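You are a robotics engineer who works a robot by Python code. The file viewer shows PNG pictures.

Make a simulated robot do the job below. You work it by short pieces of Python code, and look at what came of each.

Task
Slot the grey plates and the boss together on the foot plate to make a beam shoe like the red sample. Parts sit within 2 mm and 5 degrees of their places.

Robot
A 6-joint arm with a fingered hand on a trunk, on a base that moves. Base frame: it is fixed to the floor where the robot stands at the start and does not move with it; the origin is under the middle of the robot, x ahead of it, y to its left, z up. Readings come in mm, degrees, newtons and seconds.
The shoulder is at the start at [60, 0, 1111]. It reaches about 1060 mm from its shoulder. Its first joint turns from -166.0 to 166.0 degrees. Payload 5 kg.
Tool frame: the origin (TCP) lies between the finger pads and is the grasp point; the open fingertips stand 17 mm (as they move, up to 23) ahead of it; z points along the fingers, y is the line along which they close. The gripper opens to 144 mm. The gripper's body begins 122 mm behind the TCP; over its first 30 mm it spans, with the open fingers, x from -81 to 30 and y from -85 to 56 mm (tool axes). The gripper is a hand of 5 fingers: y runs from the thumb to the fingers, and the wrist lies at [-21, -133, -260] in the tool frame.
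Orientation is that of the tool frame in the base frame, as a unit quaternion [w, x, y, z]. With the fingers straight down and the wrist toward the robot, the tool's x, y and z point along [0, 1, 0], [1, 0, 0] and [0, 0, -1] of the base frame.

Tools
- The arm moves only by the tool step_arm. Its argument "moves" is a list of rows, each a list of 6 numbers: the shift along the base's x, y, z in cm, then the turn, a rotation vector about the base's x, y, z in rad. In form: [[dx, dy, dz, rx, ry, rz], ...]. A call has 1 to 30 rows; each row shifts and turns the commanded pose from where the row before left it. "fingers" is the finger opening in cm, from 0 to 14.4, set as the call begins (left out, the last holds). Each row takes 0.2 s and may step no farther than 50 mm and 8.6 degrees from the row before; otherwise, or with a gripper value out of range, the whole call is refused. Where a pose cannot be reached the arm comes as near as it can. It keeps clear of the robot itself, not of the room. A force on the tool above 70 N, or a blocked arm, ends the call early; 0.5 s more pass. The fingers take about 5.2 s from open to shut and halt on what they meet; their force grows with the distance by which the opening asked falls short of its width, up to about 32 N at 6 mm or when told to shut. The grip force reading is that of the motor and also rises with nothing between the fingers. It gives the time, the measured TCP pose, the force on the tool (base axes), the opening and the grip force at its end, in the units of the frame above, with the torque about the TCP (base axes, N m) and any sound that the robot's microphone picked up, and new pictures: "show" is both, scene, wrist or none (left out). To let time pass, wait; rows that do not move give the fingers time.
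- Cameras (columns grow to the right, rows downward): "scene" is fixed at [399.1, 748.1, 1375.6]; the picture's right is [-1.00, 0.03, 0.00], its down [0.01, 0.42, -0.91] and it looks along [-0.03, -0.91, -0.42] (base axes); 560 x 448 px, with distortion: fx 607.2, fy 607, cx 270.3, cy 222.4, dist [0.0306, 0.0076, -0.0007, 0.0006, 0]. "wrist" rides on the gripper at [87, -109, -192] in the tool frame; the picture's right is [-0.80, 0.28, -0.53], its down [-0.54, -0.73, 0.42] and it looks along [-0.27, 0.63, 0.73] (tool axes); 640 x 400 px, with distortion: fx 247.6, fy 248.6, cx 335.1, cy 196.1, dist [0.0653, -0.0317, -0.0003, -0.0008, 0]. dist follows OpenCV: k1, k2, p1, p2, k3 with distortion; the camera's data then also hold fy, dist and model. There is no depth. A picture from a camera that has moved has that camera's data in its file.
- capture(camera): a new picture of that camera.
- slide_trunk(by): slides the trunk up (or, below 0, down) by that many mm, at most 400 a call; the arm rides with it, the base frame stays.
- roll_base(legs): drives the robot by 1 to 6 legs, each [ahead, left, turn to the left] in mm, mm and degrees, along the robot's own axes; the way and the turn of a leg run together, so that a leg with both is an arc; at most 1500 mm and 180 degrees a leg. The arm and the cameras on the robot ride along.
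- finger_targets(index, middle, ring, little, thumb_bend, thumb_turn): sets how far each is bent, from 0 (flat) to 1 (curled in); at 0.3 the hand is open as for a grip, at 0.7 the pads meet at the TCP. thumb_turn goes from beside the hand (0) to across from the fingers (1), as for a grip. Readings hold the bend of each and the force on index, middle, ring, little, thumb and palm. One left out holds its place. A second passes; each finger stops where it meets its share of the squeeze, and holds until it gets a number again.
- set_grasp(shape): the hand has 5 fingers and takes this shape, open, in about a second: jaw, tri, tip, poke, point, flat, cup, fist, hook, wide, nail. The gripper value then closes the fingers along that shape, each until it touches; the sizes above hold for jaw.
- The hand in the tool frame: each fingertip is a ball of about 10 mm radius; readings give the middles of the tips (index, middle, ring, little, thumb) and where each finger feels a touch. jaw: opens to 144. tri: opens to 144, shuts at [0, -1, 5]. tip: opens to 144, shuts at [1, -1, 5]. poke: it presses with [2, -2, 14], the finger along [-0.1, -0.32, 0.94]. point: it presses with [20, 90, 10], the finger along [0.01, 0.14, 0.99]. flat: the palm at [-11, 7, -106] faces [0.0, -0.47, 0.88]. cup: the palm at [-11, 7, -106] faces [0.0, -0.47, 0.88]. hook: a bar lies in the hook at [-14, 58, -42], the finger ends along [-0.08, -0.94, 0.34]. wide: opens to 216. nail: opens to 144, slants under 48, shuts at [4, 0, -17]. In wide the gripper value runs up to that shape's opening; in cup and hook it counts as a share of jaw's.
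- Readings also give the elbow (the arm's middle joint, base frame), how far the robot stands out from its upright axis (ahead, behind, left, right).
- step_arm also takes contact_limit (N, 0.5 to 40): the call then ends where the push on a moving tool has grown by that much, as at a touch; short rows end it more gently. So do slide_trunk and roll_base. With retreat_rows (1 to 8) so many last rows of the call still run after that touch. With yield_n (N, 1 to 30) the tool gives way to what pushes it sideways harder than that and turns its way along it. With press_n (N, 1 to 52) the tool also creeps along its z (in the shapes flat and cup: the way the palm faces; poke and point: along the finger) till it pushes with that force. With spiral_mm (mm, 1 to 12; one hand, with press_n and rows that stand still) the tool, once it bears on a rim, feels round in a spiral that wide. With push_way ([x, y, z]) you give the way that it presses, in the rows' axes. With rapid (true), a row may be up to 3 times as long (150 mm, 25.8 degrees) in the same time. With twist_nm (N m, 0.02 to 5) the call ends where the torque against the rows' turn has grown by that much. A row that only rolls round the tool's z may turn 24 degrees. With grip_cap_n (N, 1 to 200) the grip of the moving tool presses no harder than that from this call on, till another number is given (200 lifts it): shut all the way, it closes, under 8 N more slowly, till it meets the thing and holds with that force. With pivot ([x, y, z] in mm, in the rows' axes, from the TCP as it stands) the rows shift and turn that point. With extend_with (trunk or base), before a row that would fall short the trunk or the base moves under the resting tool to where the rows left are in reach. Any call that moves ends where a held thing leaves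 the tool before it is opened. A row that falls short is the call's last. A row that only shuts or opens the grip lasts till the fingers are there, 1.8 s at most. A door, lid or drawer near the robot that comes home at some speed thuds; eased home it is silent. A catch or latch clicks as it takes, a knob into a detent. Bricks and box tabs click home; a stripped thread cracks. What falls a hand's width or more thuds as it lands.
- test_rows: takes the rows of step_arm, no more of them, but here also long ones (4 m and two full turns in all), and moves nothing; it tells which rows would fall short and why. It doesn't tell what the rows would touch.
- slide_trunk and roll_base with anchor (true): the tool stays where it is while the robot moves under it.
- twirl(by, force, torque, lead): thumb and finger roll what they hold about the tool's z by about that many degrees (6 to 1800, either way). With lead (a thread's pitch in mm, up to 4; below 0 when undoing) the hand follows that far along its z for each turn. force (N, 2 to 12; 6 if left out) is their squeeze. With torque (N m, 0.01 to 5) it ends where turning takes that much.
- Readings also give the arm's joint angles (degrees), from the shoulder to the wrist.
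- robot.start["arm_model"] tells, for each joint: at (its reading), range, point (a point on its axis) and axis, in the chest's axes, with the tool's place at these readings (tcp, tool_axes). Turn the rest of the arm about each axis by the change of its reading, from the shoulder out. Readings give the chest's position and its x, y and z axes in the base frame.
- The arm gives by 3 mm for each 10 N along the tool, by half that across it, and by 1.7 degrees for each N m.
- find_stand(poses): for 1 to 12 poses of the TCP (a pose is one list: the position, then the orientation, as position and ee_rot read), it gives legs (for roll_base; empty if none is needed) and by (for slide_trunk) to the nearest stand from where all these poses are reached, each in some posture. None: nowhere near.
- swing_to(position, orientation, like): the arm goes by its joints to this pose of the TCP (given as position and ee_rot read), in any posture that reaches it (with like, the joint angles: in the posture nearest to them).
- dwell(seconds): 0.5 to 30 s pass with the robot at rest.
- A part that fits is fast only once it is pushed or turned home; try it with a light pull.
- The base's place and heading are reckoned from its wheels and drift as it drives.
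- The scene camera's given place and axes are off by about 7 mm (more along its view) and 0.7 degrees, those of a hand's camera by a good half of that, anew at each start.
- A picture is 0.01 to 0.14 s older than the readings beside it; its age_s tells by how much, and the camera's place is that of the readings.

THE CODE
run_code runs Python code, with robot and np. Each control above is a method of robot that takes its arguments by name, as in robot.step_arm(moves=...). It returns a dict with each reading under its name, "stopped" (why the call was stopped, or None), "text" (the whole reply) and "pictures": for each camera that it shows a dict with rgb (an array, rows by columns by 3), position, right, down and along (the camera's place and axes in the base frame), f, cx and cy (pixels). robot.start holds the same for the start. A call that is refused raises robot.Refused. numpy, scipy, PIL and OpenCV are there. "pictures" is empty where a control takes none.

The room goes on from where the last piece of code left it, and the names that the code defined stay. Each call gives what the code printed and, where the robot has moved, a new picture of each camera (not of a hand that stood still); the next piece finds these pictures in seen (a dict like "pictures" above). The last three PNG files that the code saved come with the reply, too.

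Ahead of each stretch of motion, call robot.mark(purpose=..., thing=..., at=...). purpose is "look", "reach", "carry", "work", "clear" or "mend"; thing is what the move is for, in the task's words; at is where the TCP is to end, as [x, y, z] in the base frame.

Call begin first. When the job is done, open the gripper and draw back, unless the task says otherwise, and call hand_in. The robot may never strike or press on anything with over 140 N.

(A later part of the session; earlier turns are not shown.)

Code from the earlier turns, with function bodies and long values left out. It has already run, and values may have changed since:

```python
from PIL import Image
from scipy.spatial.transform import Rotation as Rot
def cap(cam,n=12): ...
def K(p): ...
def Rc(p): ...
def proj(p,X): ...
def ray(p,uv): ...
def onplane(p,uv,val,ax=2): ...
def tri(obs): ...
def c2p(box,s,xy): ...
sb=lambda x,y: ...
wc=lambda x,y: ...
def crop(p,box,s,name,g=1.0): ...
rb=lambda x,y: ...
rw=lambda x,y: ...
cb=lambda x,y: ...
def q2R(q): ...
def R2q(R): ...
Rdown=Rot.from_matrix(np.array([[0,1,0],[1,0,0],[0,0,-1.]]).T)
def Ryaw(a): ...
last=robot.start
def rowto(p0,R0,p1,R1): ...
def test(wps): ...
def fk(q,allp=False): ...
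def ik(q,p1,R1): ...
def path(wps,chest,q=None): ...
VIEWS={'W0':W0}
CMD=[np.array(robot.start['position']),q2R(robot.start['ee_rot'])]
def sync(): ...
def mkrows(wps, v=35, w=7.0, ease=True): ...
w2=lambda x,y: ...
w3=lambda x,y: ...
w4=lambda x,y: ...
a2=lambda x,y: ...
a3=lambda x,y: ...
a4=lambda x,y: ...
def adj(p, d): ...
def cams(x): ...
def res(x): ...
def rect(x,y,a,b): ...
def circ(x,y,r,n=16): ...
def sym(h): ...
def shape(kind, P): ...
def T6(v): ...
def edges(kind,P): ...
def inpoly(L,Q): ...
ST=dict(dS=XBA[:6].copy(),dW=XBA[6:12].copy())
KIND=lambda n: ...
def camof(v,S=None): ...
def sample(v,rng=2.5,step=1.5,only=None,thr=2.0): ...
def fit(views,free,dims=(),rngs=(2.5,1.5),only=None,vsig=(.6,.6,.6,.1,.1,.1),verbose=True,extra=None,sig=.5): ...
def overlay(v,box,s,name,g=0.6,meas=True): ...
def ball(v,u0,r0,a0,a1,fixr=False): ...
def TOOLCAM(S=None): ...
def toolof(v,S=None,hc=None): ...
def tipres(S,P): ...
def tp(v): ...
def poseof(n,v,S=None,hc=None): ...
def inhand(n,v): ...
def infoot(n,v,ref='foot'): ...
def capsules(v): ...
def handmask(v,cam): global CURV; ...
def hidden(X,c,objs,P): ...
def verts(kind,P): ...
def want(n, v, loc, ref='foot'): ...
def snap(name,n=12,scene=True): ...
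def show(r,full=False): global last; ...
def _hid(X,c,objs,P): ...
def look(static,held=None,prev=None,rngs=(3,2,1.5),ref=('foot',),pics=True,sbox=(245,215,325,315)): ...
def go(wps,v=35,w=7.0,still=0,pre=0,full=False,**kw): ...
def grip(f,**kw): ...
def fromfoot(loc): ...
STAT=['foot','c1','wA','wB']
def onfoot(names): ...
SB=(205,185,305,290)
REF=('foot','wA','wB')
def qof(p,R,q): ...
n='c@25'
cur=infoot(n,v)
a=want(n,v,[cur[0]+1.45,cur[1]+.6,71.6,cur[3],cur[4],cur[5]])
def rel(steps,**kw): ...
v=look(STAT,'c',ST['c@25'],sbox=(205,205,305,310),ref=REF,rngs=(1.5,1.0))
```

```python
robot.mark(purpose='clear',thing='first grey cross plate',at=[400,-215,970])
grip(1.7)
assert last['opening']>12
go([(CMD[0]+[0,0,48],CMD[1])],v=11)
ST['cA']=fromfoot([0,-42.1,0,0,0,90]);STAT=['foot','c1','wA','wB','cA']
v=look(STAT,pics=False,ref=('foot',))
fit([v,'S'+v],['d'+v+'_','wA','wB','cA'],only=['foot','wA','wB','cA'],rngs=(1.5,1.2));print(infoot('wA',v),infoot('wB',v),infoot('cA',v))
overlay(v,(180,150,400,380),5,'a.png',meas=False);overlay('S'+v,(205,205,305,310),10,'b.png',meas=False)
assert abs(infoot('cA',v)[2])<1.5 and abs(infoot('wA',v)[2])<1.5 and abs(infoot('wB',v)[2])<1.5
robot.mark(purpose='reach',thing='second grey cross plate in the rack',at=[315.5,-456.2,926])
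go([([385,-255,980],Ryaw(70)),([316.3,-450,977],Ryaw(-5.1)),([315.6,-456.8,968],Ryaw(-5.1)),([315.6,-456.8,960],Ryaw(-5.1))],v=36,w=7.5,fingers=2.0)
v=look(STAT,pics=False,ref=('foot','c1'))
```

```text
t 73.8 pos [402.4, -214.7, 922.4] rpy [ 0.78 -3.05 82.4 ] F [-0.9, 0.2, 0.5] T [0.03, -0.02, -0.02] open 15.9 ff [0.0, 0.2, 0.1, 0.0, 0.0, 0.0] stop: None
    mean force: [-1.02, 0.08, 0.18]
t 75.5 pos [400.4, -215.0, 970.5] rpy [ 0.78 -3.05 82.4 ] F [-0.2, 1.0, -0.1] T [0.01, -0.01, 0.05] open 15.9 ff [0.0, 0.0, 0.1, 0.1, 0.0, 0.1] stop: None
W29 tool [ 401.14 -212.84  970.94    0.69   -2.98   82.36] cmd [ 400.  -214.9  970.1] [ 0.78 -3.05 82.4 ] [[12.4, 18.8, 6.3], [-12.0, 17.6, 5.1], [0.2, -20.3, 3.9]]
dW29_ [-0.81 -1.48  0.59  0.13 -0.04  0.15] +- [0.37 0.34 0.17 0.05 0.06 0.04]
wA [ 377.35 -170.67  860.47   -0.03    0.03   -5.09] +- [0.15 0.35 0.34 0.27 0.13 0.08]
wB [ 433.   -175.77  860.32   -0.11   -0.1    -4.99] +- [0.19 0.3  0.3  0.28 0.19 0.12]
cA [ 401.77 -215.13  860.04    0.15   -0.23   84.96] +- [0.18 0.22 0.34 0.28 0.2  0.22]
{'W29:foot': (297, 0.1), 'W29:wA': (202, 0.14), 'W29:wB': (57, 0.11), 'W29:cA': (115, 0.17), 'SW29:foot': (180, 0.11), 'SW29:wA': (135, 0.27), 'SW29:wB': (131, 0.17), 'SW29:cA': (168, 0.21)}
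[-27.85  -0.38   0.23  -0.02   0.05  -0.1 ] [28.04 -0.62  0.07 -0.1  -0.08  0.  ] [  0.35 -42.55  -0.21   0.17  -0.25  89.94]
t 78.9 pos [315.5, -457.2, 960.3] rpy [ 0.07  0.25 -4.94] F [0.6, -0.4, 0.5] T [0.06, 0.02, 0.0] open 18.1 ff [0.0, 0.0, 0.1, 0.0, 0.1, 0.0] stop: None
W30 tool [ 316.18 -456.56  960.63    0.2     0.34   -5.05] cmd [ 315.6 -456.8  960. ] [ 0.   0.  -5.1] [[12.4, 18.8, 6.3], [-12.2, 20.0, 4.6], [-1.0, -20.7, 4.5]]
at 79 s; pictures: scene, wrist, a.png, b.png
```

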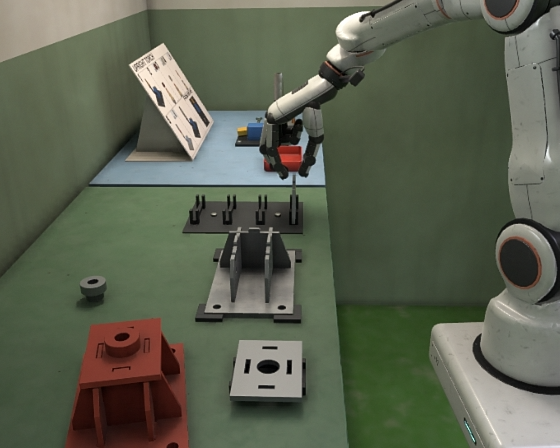

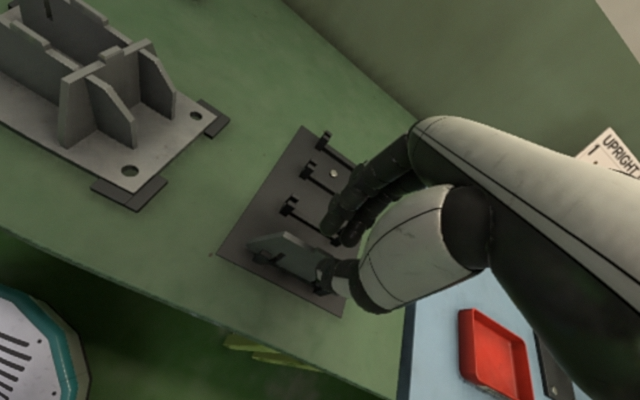

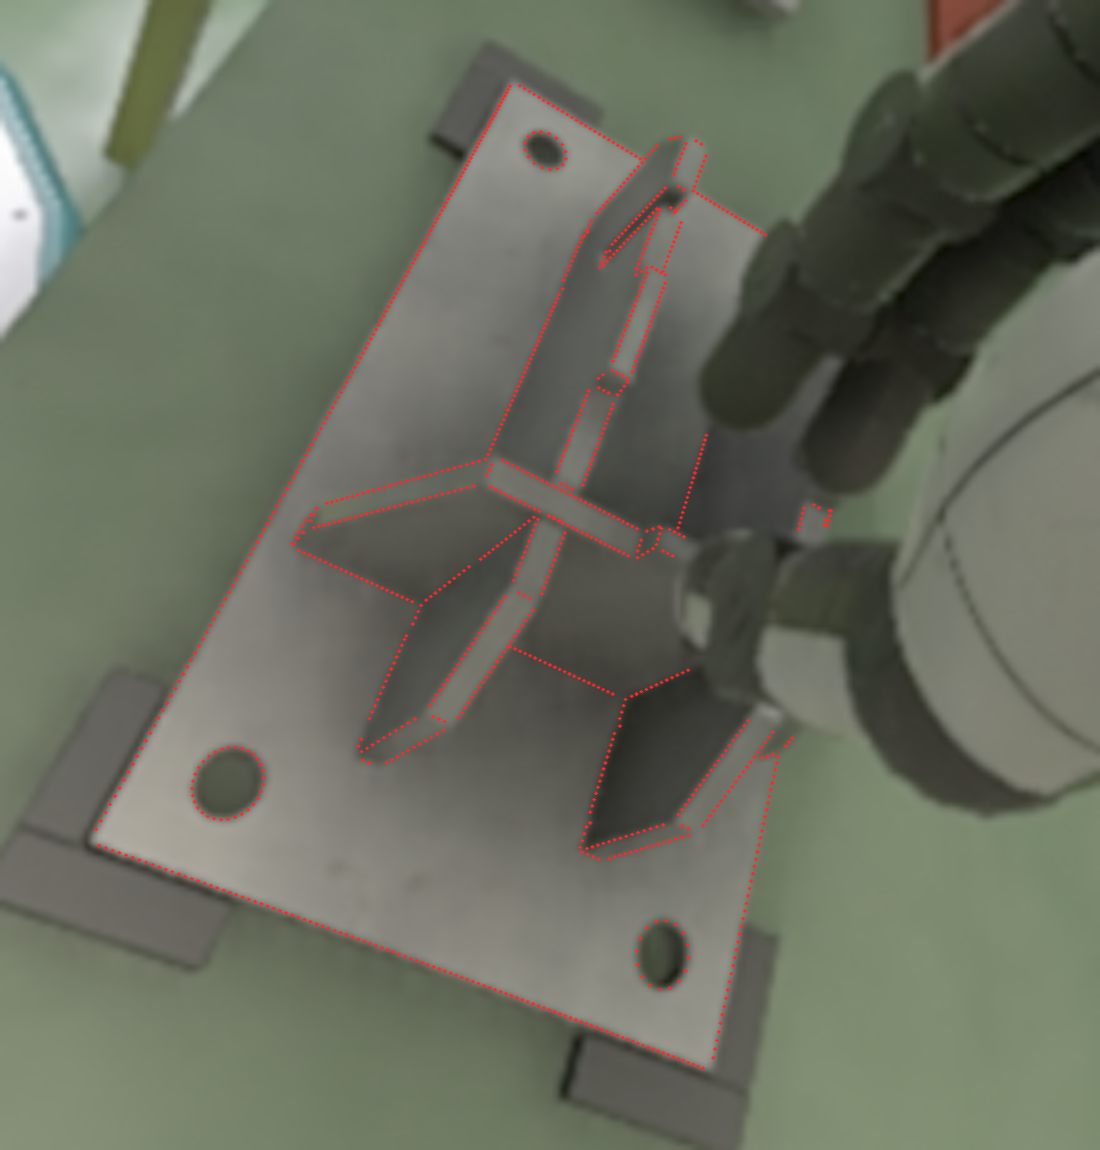

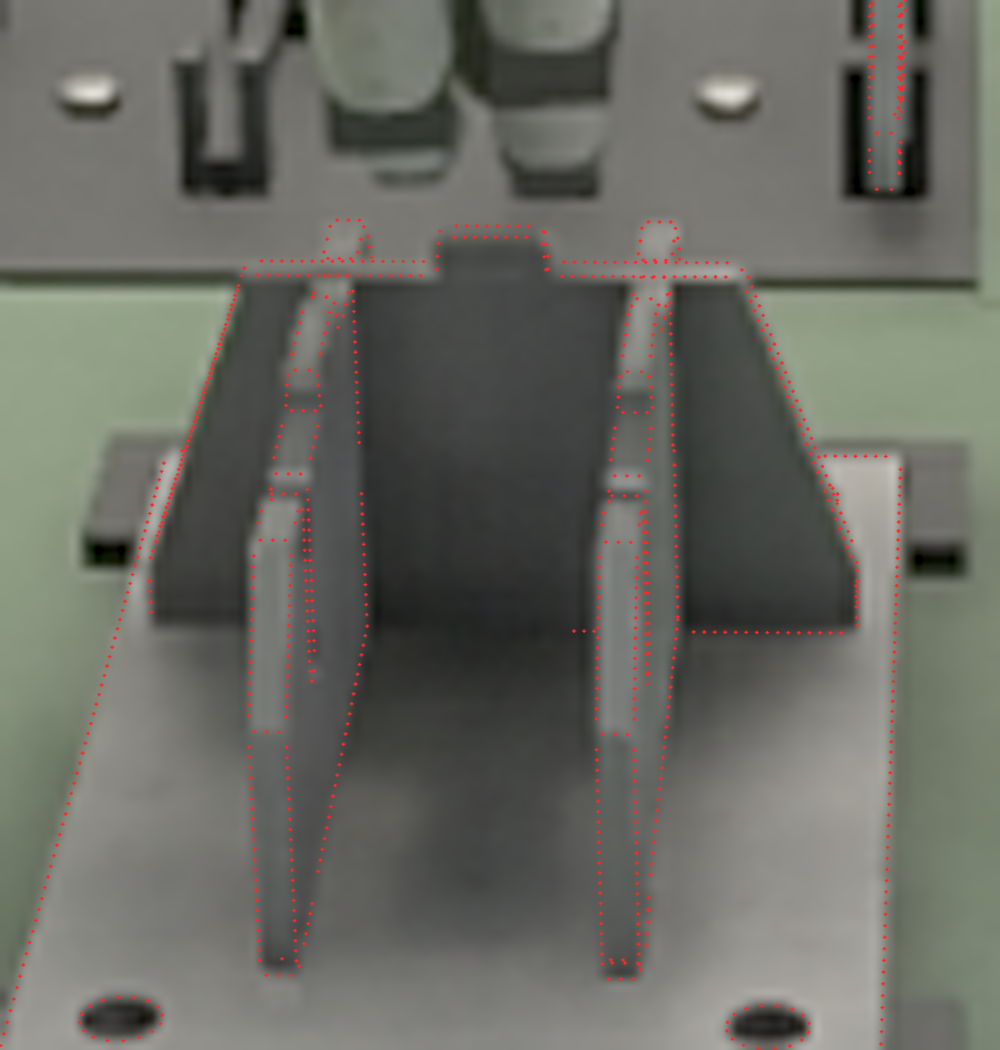

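```python
go([(CMD[0]+[0,-.3,-34.3],CMD[1])],v=12)
v=look(STAT,pics=False,ref=('foot','c1'))
ih=inhand('c1',v);print(ih)
assert abs(ih[0]+.8)<1.8
grip(0,grip_cap_n=18)
assert last['finger forces'][4]>10
Rg=Rot.from_euler('xyz',[0.3,-2.2,83.6],degrees=True);g=fromfoot([0,41.7,0,0,0,0])[:3]-Rg.apply([-3.6,ih[1]-.6,ih[2]])-[.6,1.7,0];Rg=Rg*Rdown
robot.mark(purpose='carry',thing='second grey cross plate',at=[float(a) for a in g.round(1)])
p0=CMD[0].copy()
go([(p0+[0,0,36],CMD[1])],v=11)
assert last['wrist_force'][2]<-2
go([(p0+[8,28,78],Ryaw(0)),(p0+[40,140,101],Ryaw(38)),(g+[-3,-22,104],Rg),(g+[0,0,97],Rg),(g+[0,0,88],Rg)],v=30,w=7.5)
STAT=['foot','wA','wB','cA'];REF=tuple(STAT);SB=(200,195,300,300)
v=look(STAT,'c',np.r_[-3.6,ih[1]-.6,ih[2],0,2.3,1.4],rngs=(4,3,2,1.2),sbox=SB,ref=REF)
```

```text
t 80.7 pos [315.1, -457.4, 925.7] rpy [-0.1   0.4  -4.94] F [-0.7, 0.0, -0.4] T [0.0, 0.03, -0.01] open 18.1 ff [0.0, 0.0, 0.0, 0.1, 0.1, 0.1] stop: None
W31 tool [ 314.75 -456.85  925.71    0.02    0.4    -4.99] cmd [ 315.6 -457.1  925.7] [ 0.   0.  -5.1] [[12.4, 18.8, 6.3], [-12.2, 20.0, 4.6], [-1.0, -20.7, 4.5]]
[  0.8    0.68 -61.94  -0.03  -0.4   -0.04]
t 82.2 pos [316.0, -457.7, 924.4] rpy [-0.01  0.32 -5.11] F [0.8, -1.4, -0.5] T [0.04, -0.02, -0.09] open 0.0 ff [12.9, 6.6, 0.1, 0.1, 18.0, 0.0] stop: None
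    mean force: [0.5, -0.12, 0.33]
t 83.7 pos [316.5, -458.8, 961.0] rpy [-0.1   0.4  -5.11] F [0.4, 0.1, -4.2] T [0.0, 0.0, 0.0] open 0.0 ff [10.4, 7.9, 0.0, 0.0, 17.9, 0.0] stop: None
t 87.2 pos [408.4, -129.2, 1011.9] rpy [ 0.22 -1.82 83.57] F [0.4, -0.2, -3.6] T [-0.01, 0.01, 0.05] open 0.0 ff [10.1, 7.5, 0.0, 0.1, 17.7, 0.0] stop: None
dW32_ [-0.44 -0.31  0.2   0.09 -0.05  0.01] +- [0.21 0.29 0.2  0.05 0.04 0.04]
c@32 [ -4.01  -0.59 -62.27  -1.01   2.27   4.6 ] +- [0.14 0.12 0.21 0.15 0.12 0.16]
{'W32:foot': (203, 0.09), 'W32:wA': (168, 0.12), 'W32:wB': (160, 0.18), 'W32:cA': (151, 0.18), 'W32:c@32': (183, 0.14), 'SW32:foot': (180, 0.11), 'SW32:wA': (118, 0.22), 'SW32:wB': (97, 0.2), 'SW32:cA': (90, 0.19), 'SW32:c@32': (223, 0.15)}
W32 part in foot frame [ 0.86 42.58 89.31 -0.8   0.36 93.19]
W32 tool [ 409.68 -128.37 1011.92    0.35   -1.87   83.59] cmd [ 408.69 -131.71 1010.26] [ 0.3 -2.2 83.6] [[12.9, 8.2, 7.1], [-13.0, 10.2, 5.0], [0.1, -12.7, 4.4]]
at 87 s; pictures: scene, wrist, a.png, b.png
```

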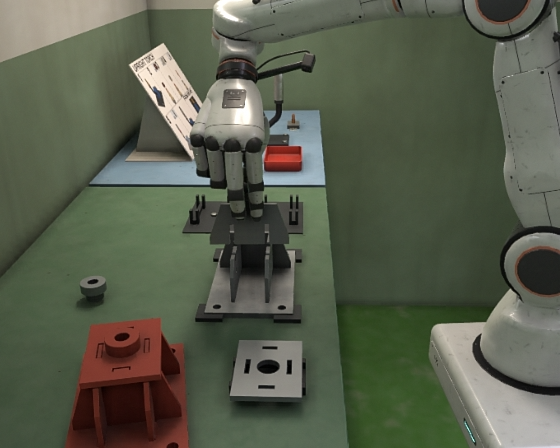

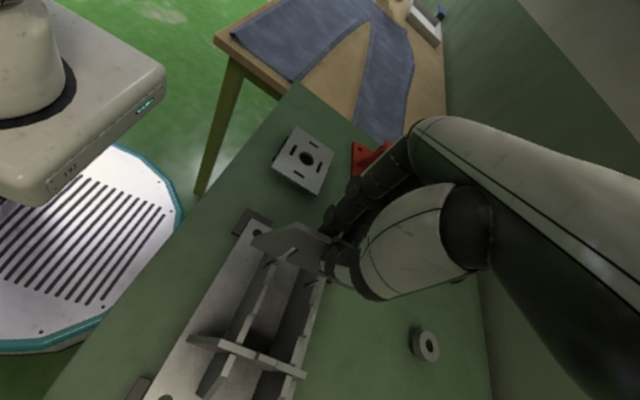

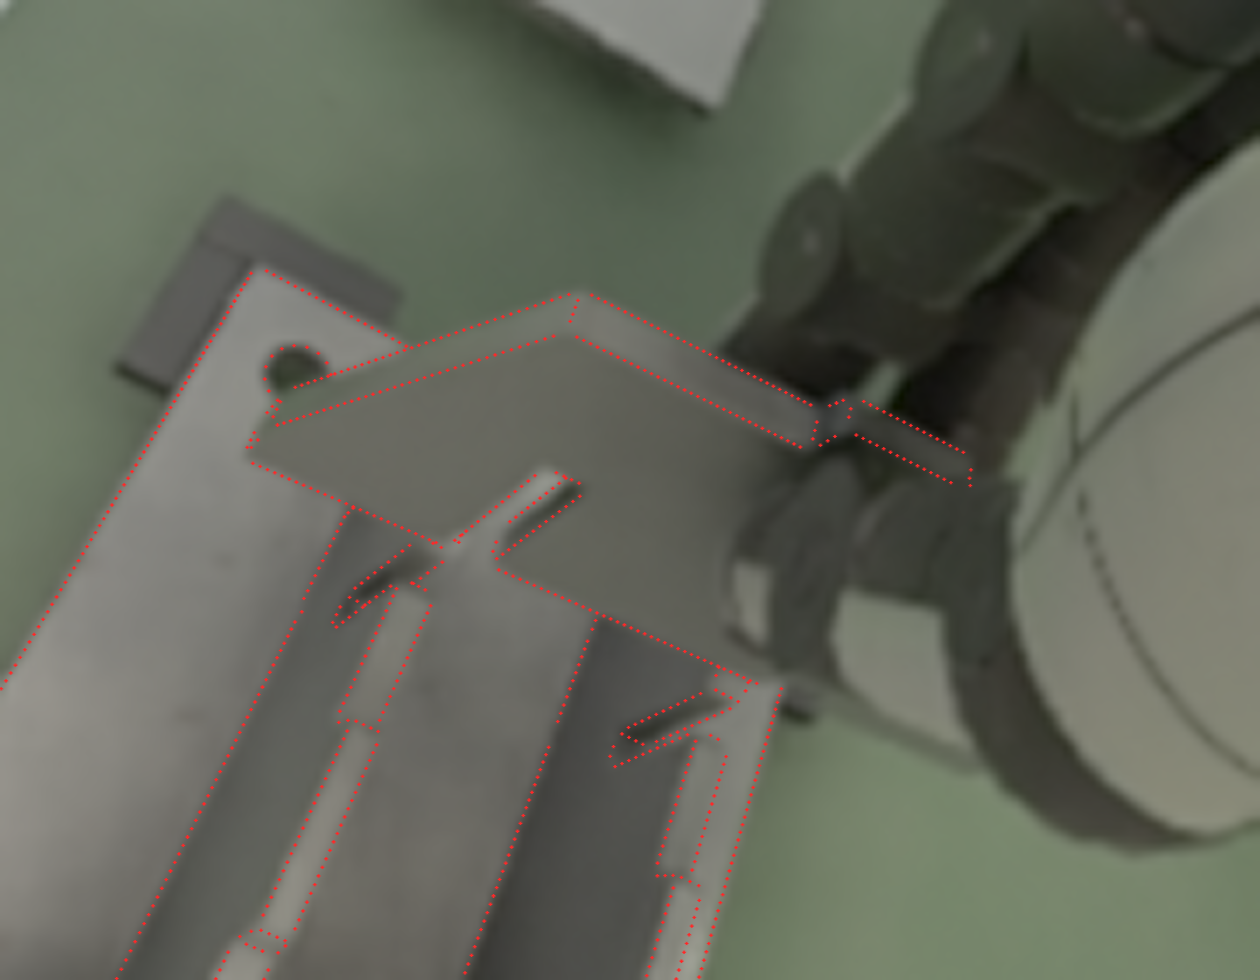

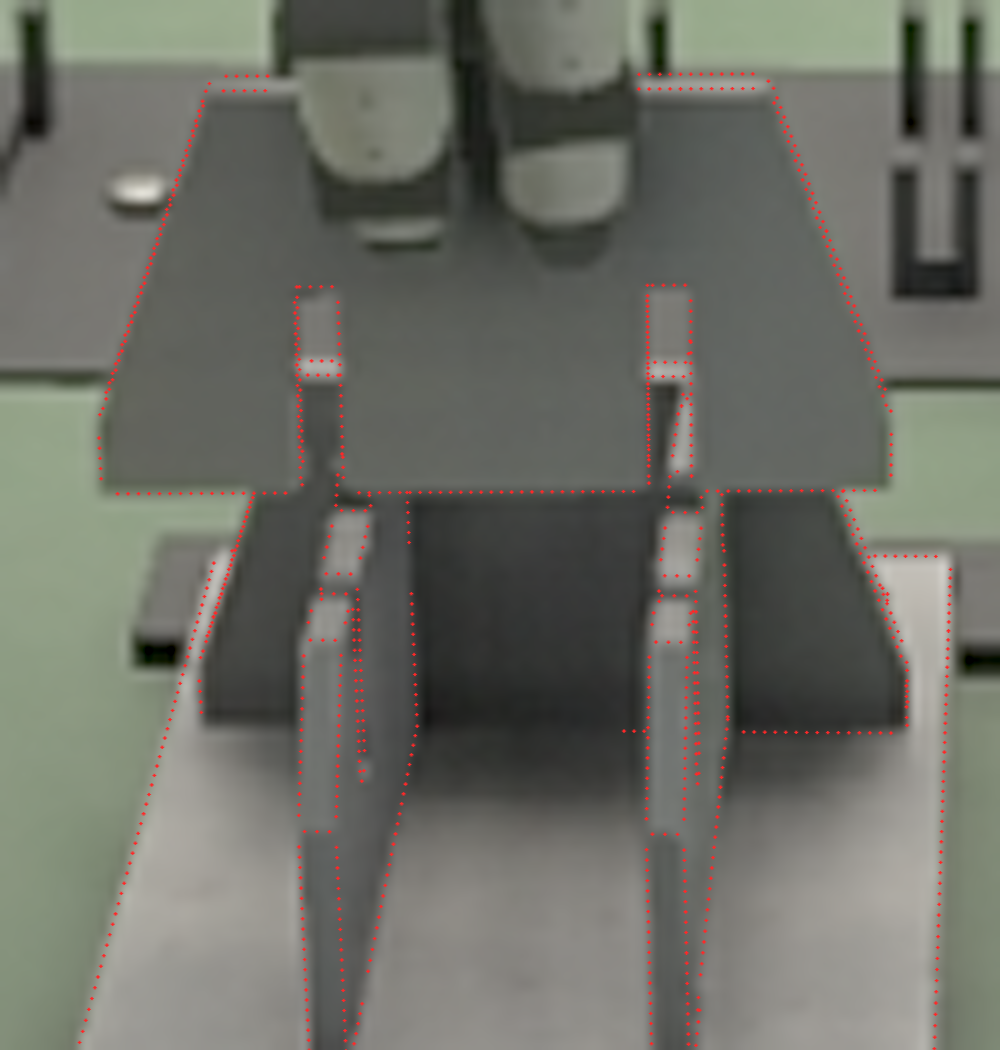

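```python
n='c@'+v[1:]
a=want(n,v,[0.6,41.9,81,0,0,90]);b=want(n,v,[0.6,41.9,72.3,0,0,90])
go([a,b],v=3.5,w=1.5)
v=look(STAT,'c',ST[n],sbox=SB,ref=REF,rngs=(1.5,1.0))
```

```text
t 89.5 pos [410.4, -132.5, 994.6] rpy [ 0.67 -2.48 80.46] F [-0.1, 0.4, -3.7] T [0.01, -0.01, 0.03] open 0.0 ff [10.1, 7.5, 0.0, 0.0, 17.8, 0.0] stop: None
dW33_ [ 0.19 -0.83 -0.46  0.04 -0.    0.05] +- [0.21 0.28 0.18 0.05 0.04 0.04]
c@33 [ -4.05  -0.77 -62.42  -1.16   2.42   4.57] +- [0.18 0.13 0.21 0.16 0.15 0.19]
{'W33:foot': (207, 0.13), 'W33:wA': (165, 0.13), 'W33:wB': (150, 0.2), 'W33:cA': (157, 0.2), 'W33:c@33': (175, 0.21), 'SW33:foot': (177, 0.11), 'SW33:wA': (105, 0.24), 'SW33:wB': (93, 0.17), 'SW33:cA': (54, 0.2), 'SW33:c@33': (222, 0.18)}
W33 part in foot frame [ 2.02 40.03 71.45 -0.47 -0.09 89.99]
W33 tool [ 411.01 -131.65  994.22    0.88   -2.43   80.4 ] cmd [ 409.31 -132.84  993.25] [ 1.13 -2.5  80.38] [[12.9, 8.2, 7.1], [-13.0, 10.2, 5.0], [0.1, -12.7, 4.4]]
at 90 s; pictures: scene, wrist, a.png, b.png
```

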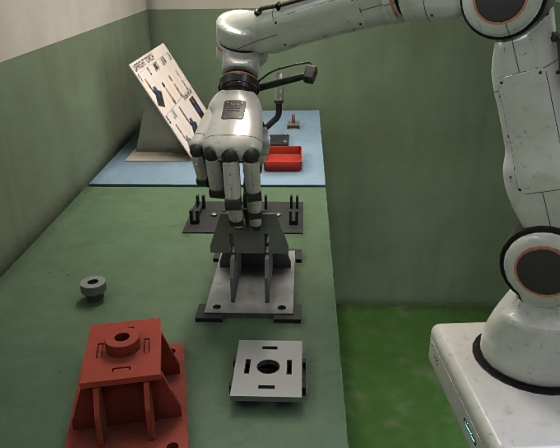

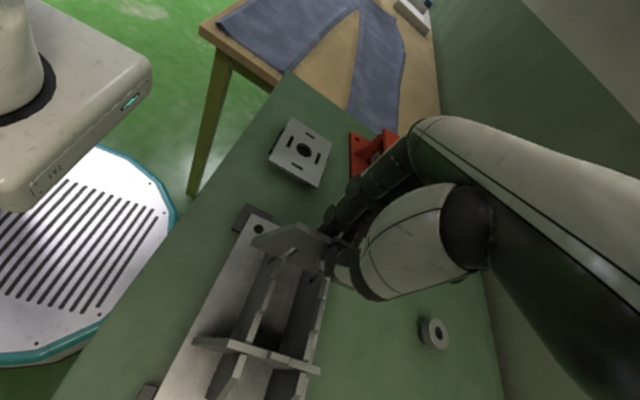

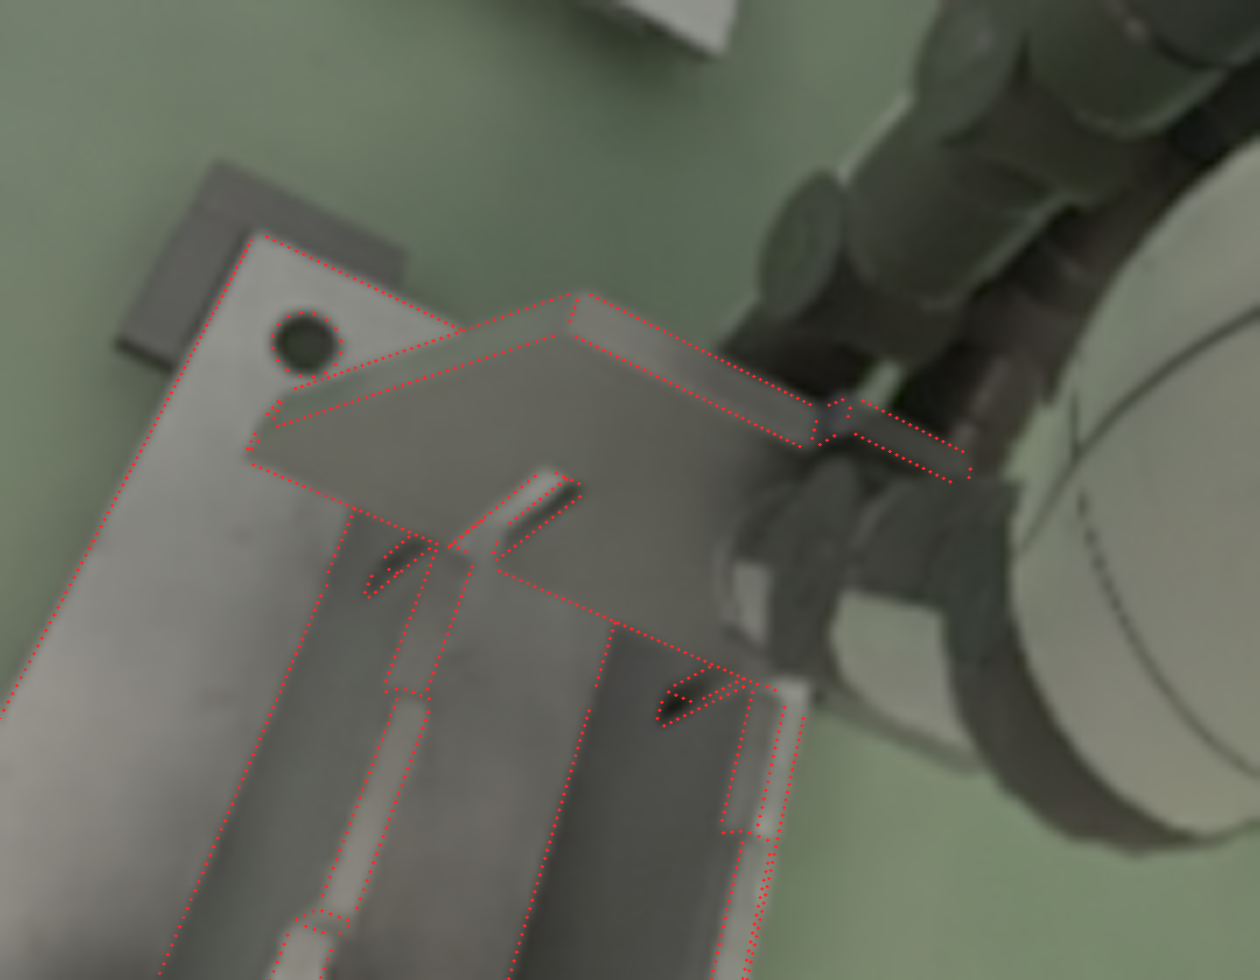

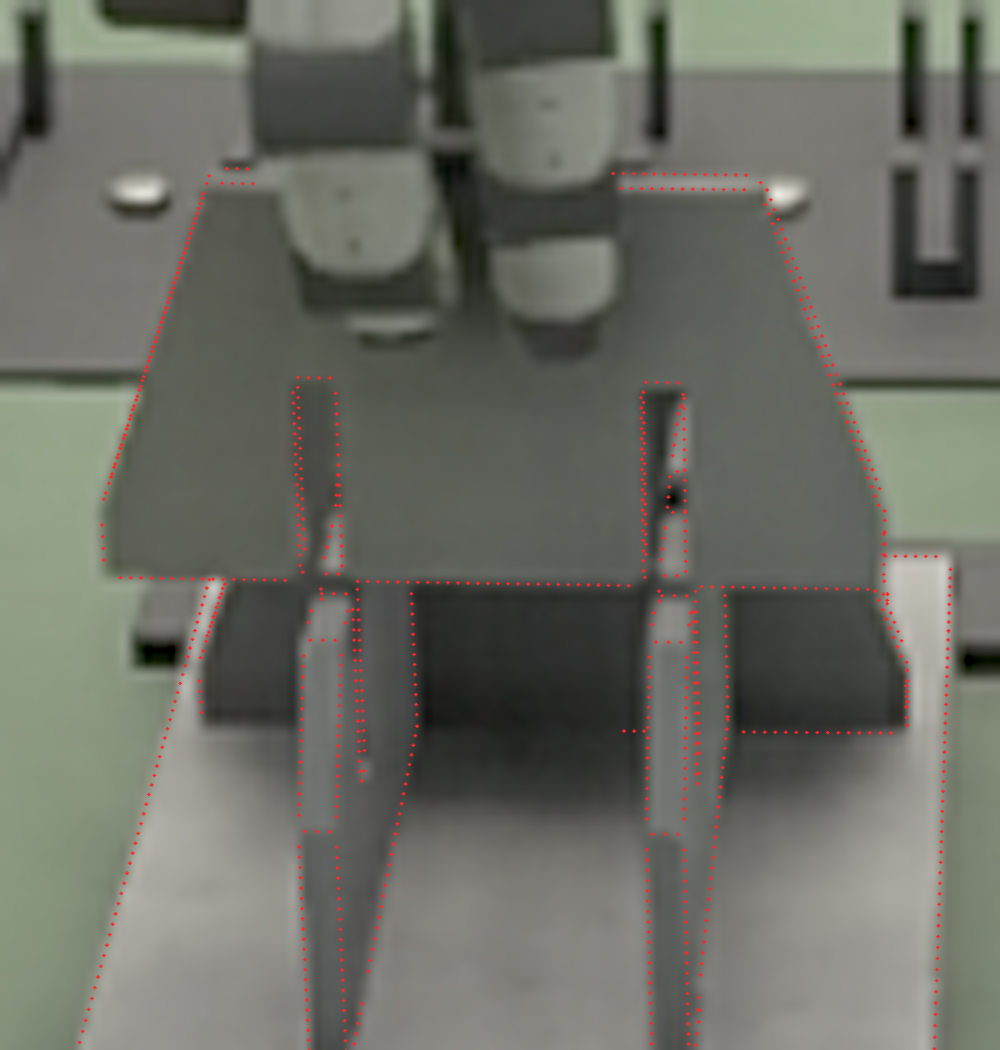

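```python
n='c@'+v[1:]
rel([[-.7,.6,-.1]]*2)
v=look(STAT,'c',ST[n],sbox=SB,ref=REF,rngs=(1.5,1.0))
```

```text
t 90.2 pos [409.0, -130.7, 992.8] rpy [ 0.9  -2.45 80.34] F [0.0, 1.0, -3.5] T [0.02, -0.01, 0.01] open 0.0 ff [10.4, 7.5, 0.1, 0.1, 17.9, 0.0] stop: None
dW34_ [ 1.   -0.47 -0.93  0.04 -0.04  0.05] +- [0.21 0.29 0.19 0.06 0.04 0.04]
c@34 [ -4.1   -0.55 -62.28  -0.88   2.48   4.5 ] +- [0.18 0.14 0.22 0.17 0.15 0.19]
{'W34:foot': (185, 0.15), 'W34:wA': (162, 0.16), 'W34:wB': (151, 0.18), 'W34:cA': (145, 0.18), 'W34:c@34': (170, 0.17), 'SW34:foot': (175, 0.1), 'SW34:wA': (109, 0.25), 'SW34:wB': (93, 0.18), 'SW34:cA': (49, 0.19), 'SW34:c@34': (200, 0.18)}
W34 part in foot frame [-0.01 41.1  70.79 -0.2  -0.02 89.91]
W34 tool [ 409.31 -130.37  993.42    0.87   -2.43   80.39] cmd [ 408.02 -131.52  993.05] [ 1.13 -2.5  80.38] [[12.9, 8.2, 7.1], [-13.0, 10.2, 5.0], [0.1, -12.7, 4.4]]
at 90 s; pictures: scene, wrist, a.png, b.png
```

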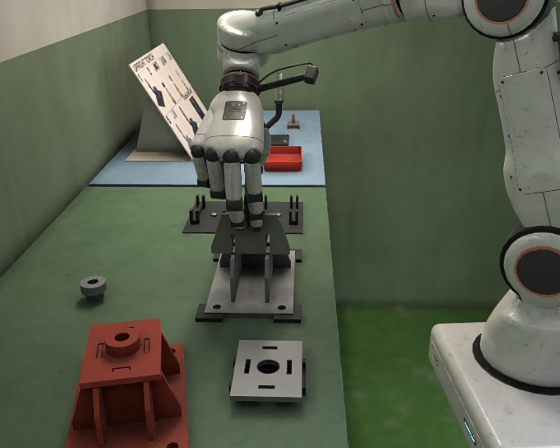

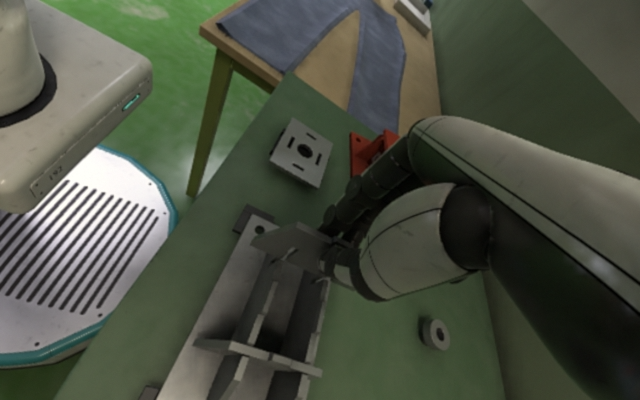

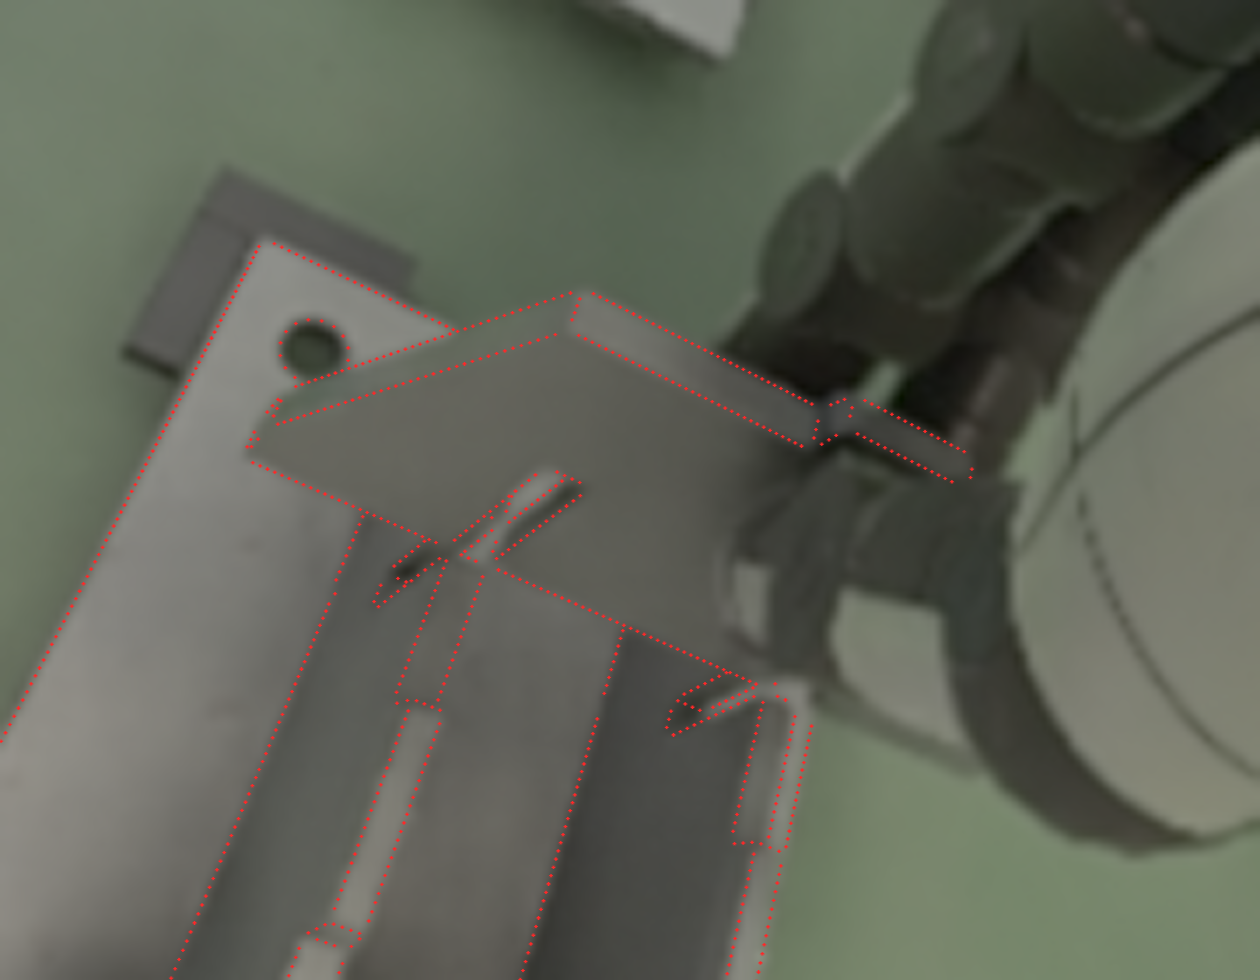

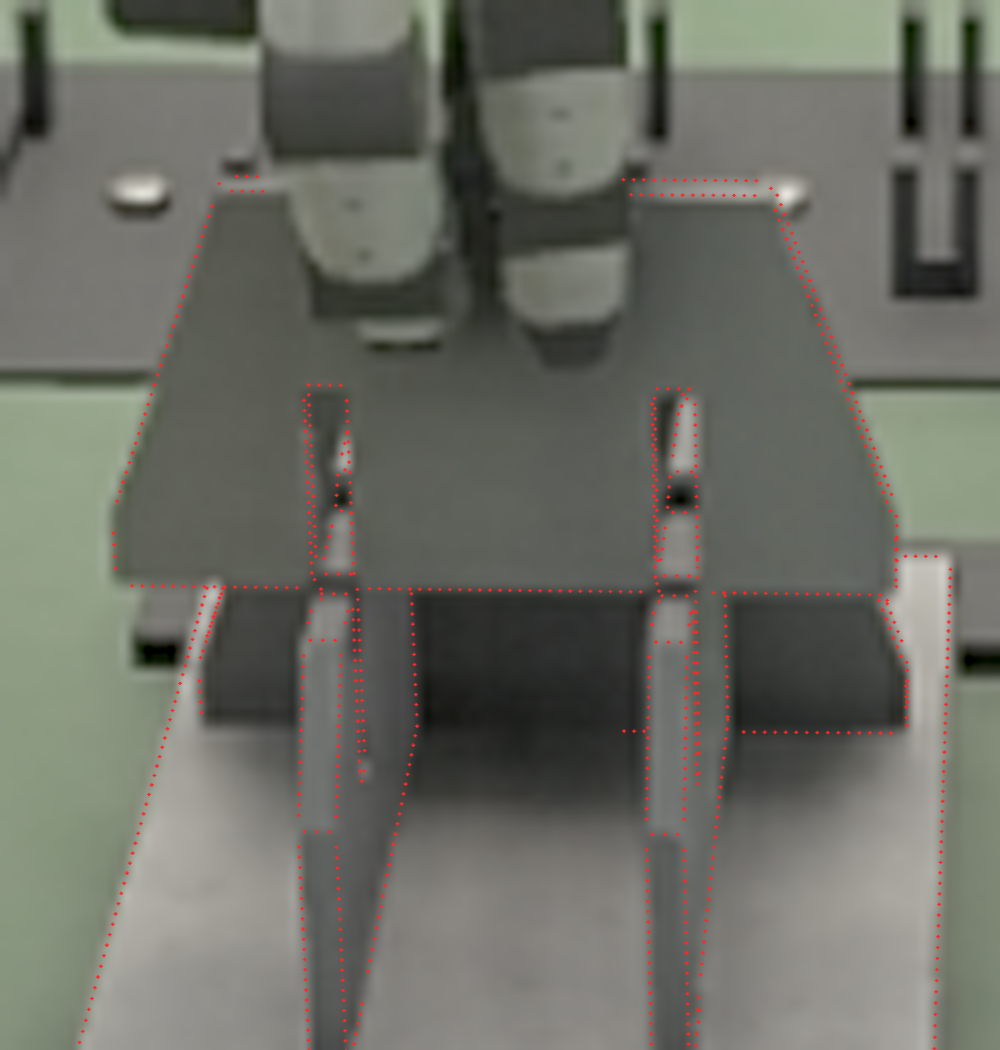

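```python
n='c@'+v[1:]
robot.mark(purpose='work',thing='second grey cross plate',at=[409,-130,922])
r=rel([[0,.5,-.3]]+[[0,0,-1.2]]*3+[[0,0,-2.5]]*2+[[0,0,-4]]*6+[[0,0,-3]]*2+[[0,0,-4]]*6+[[0,0,-2]]*5,contact_limit=6)
SB=(200,205,300,315)
v=look(STAT,'c',ST[n],sbox=SB,ref=REF,rngs=(1.5,1.0))
```

```text
t 95.9 pos [409.0, -132.7, 922.3] rpy [ 0.9  -2.45 80.34] F [0.2, 0.7, -0.7] T [-0.03, 0.01, 0.01] open 0.0 ff [11.5, 8.2, 0.1, 0.0, 19.0, 0.0] stop: stopped in row 25: the force on the tool changed by as much as was asked; the commanded pose now lies on the row's line, as far along as the tool got
    stopped in row 25: the force on the tool changed by as much as was asked; the commanded pose now lies on the row's line, as far along as the tool got
dW35_ [ 0.46 -0.4   0.35  0.01 -0.13  0.16] +- [0.15 0.19 0.12 0.04 0.04 0.03]
c@35 [ -3.61  -0.58 -62.09  -0.9    2.     4.61] +- [0.32 0.2  0.29 0.21 0.24 0.26]
{'W35:foot': (175, 0.16), 'W35:wA': (219, 0.25), 'W35:wB': (114, 0.17), 'W35:cA': (207, 0.22), 'W35:c@35': (140, 0.14), 'SW35:foot': (178, 0.11), 'SW35:wA': (103, 0.24), 'SW35:wB': (53, 0.11), 'SW35:cA': (90, 0.23), 'SW35:c@35': (145, 0.19)}
W35 part in foot frame [-0.44 41.42  0.46 -0.03 -0.55 89.98]
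W35 tool [ 409.   -130.57  922.87    1.06   -2.45   80.35] cmd [ 409.  -132.7  922.3] [ 0.9  -2.45 80.34] [[12.9, 8.2, 7.1], [-13.0, 10.2, 5.0], [0.0, -11.9, 5.6]]
at 96 s; pictures: scene, wrist, a.png, b.png
```

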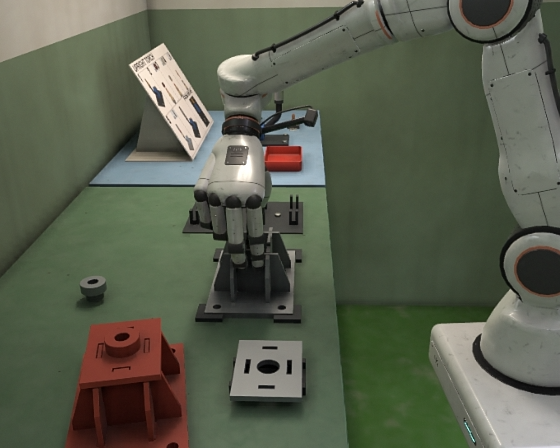

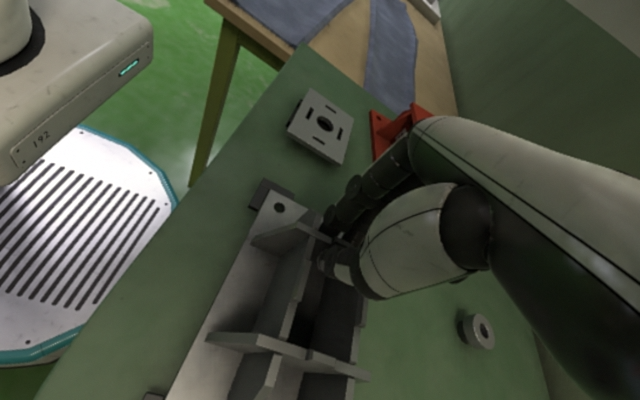

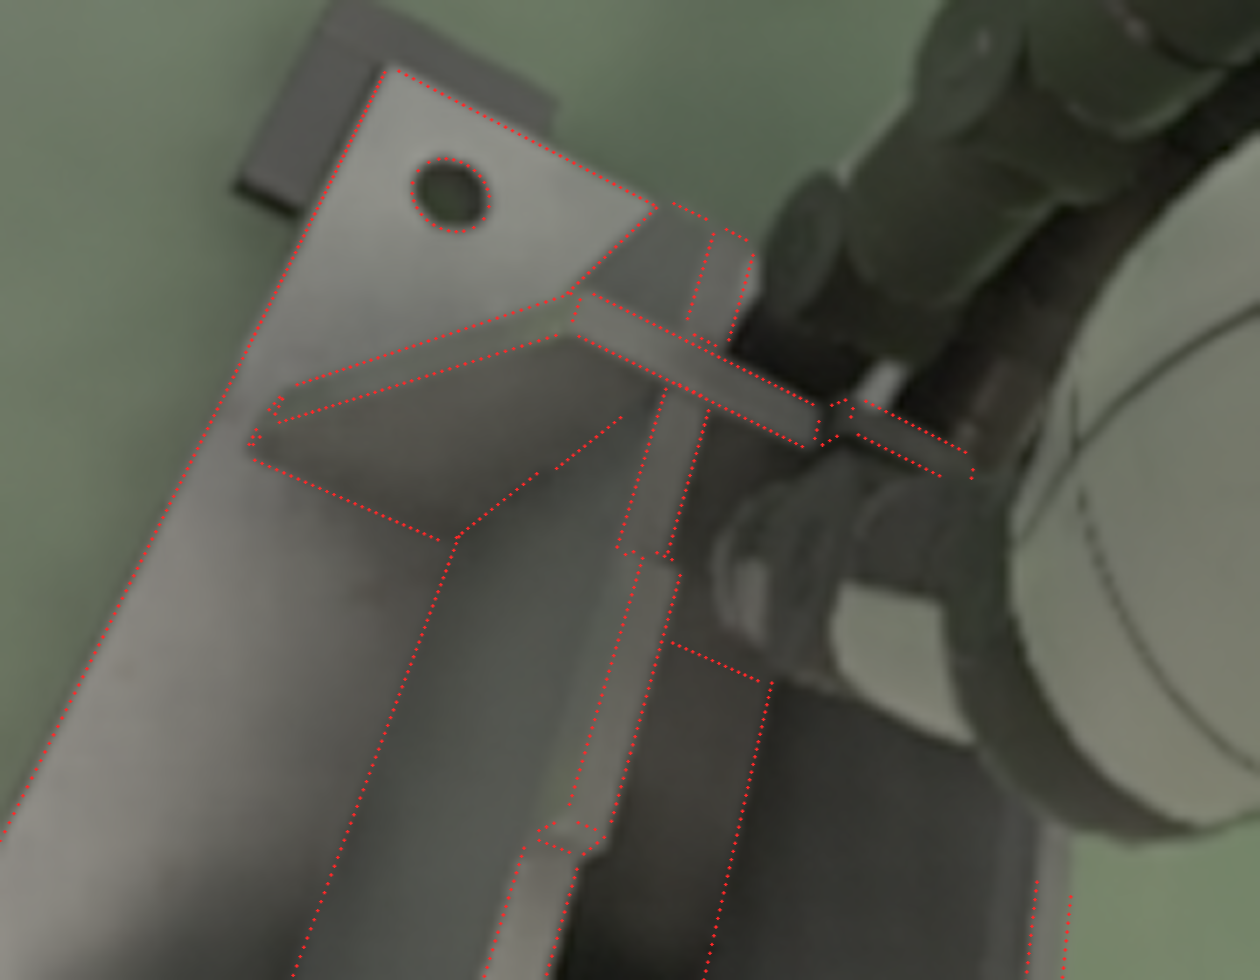

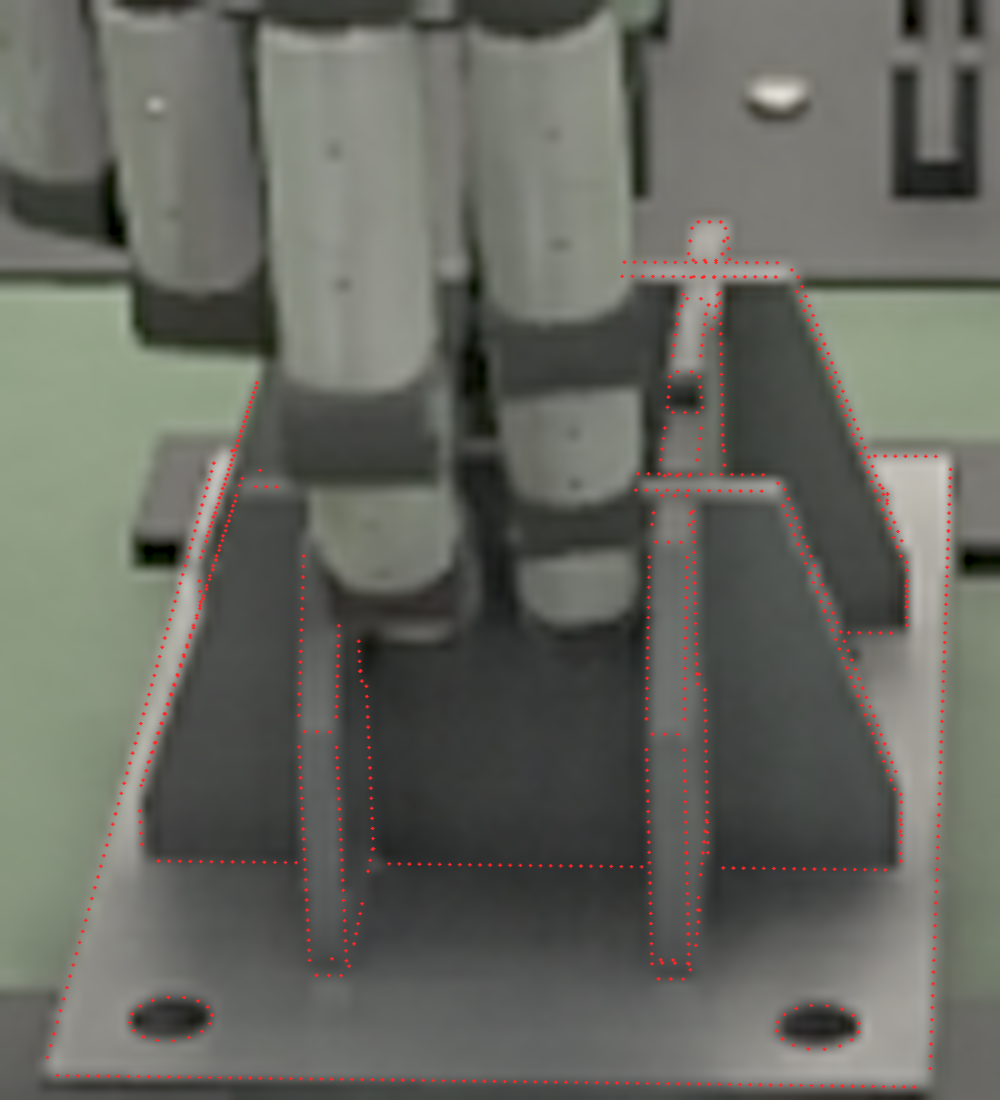

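```python
robot.mark(purpose='clear',thing='second grey cross plate',at=[409,-132,970])
grip(1.7)
assert last['opening']>12
go([(CMD[0]+[0,0,48],CMD[1])],v=11)
ST['cB']=fromfoot([0,41.6,0,0,0,90]);STAT=['foot','wA','wB','cA','cB','k'];REF=tuple(STAT[:5])
v=look(STAT,pics=False,ref=('foot','k'))
fit([v,'S'+v],['d'+v+'_','wA','wB','cA','cB'],only=STAT,rngs=(1.5,1.2))
for n in STAT[1:5]: print(n,infoot(n,v))
overlay('S'+v,SB,9,'b.png',meas=False)
a=crop(VIEWS['W15'],(0,80,180,250),5,None,.55);b=crop(VIEWS['W35'],(275,80,360,165),10,None,.55)
Image.fromarray(np.hstack([a,b])).save('a.png')
```

```text
t 97.4 pos [407.4, -132.4, 922.1] rpy [ 0.9  -2.45 80.34] F [0.8, -0.8, -0.7] T [0.03, 0.02, 0.0] open 18.1 ff [0.1, 0.0, 0.0, 0.0, 0.0, 0.0] stop: None
    mean force: [0.26, 0.33, -0.05]
t 99.1 pos [407.6, -130.9, 970.4] rpy [ 1.1  -2.09 80.45] F [-0.3, -1.2, 0.1] T [-0.01, -0.03, 0.0] open 18.1 ff [0.0, 0.0, 0.0, 0.1, 0.1, 0.0] stop: None
W36 tool [ 408.21 -130.9   971.62    1.24   -2.19   80.39] cmd [ 409.  -132.7  970.3] [ 0.9  -2.45 80.34] [[12.6, 18.3, 4.9], [-12.4, 18.0, 4.7], [0.3, -20.5, 4.5]]
dW36_ [-0.07  0.13  0.45  0.02 -0.    0.12] +- [0.34 0.3  0.25 0.04 0.05 0.04]
wA [ 377.16 -170.93  860.28    0.1     0.06   -4.9 ] +- [0.15 0.35 0.32 0.27 0.12 0.08]
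wB [ 433.24 -175.85  860.09    0.     -0.25   -4.89] +- [0.23 0.36 0.4  0.3  0.14 0.15]
cA [ 401.53 -215.66  860.22    0.11    0.1    84.73] +- [0.21 0.19 0.48 0.25 0.11 0.08]
cB [ 408.2  -131.72  860.43   -0.07   -0.27   84.84] +- [0.21 0.28 0.29 0.22 0.22 0.26]
{'W36:foot': (215, 0.11), 'W36:wA': (197, 0.14), 'W36:wB': (144, 0.17), 'W36:cA': (172, 0.16), 'W36:cB': (116, 0.15), 'W36:k': (197, 0.17), 'SW36:foot': (178, 0.11), 'SW36:wA': (108, 0.17), 'SW36:wB': (82, 0.14), 'SW36:cA': (103, 0.18), 'SW36:cB': (195, 0.23), 'SW36:k': (237, 0.12)}
wA [-28.01  -0.65   0.04   0.11   0.07   0.09]
wB [28.29 -0.68 -0.16  0.02 -0.23  0.1 ]
cA [  0.15 -43.1   -0.03   0.13   0.09  89.72]
cB [-0.5  41.11  0.19 -0.05 -0.28 89.82]
at 99 s; pictures: scene, wrist, b.png, a.png
```

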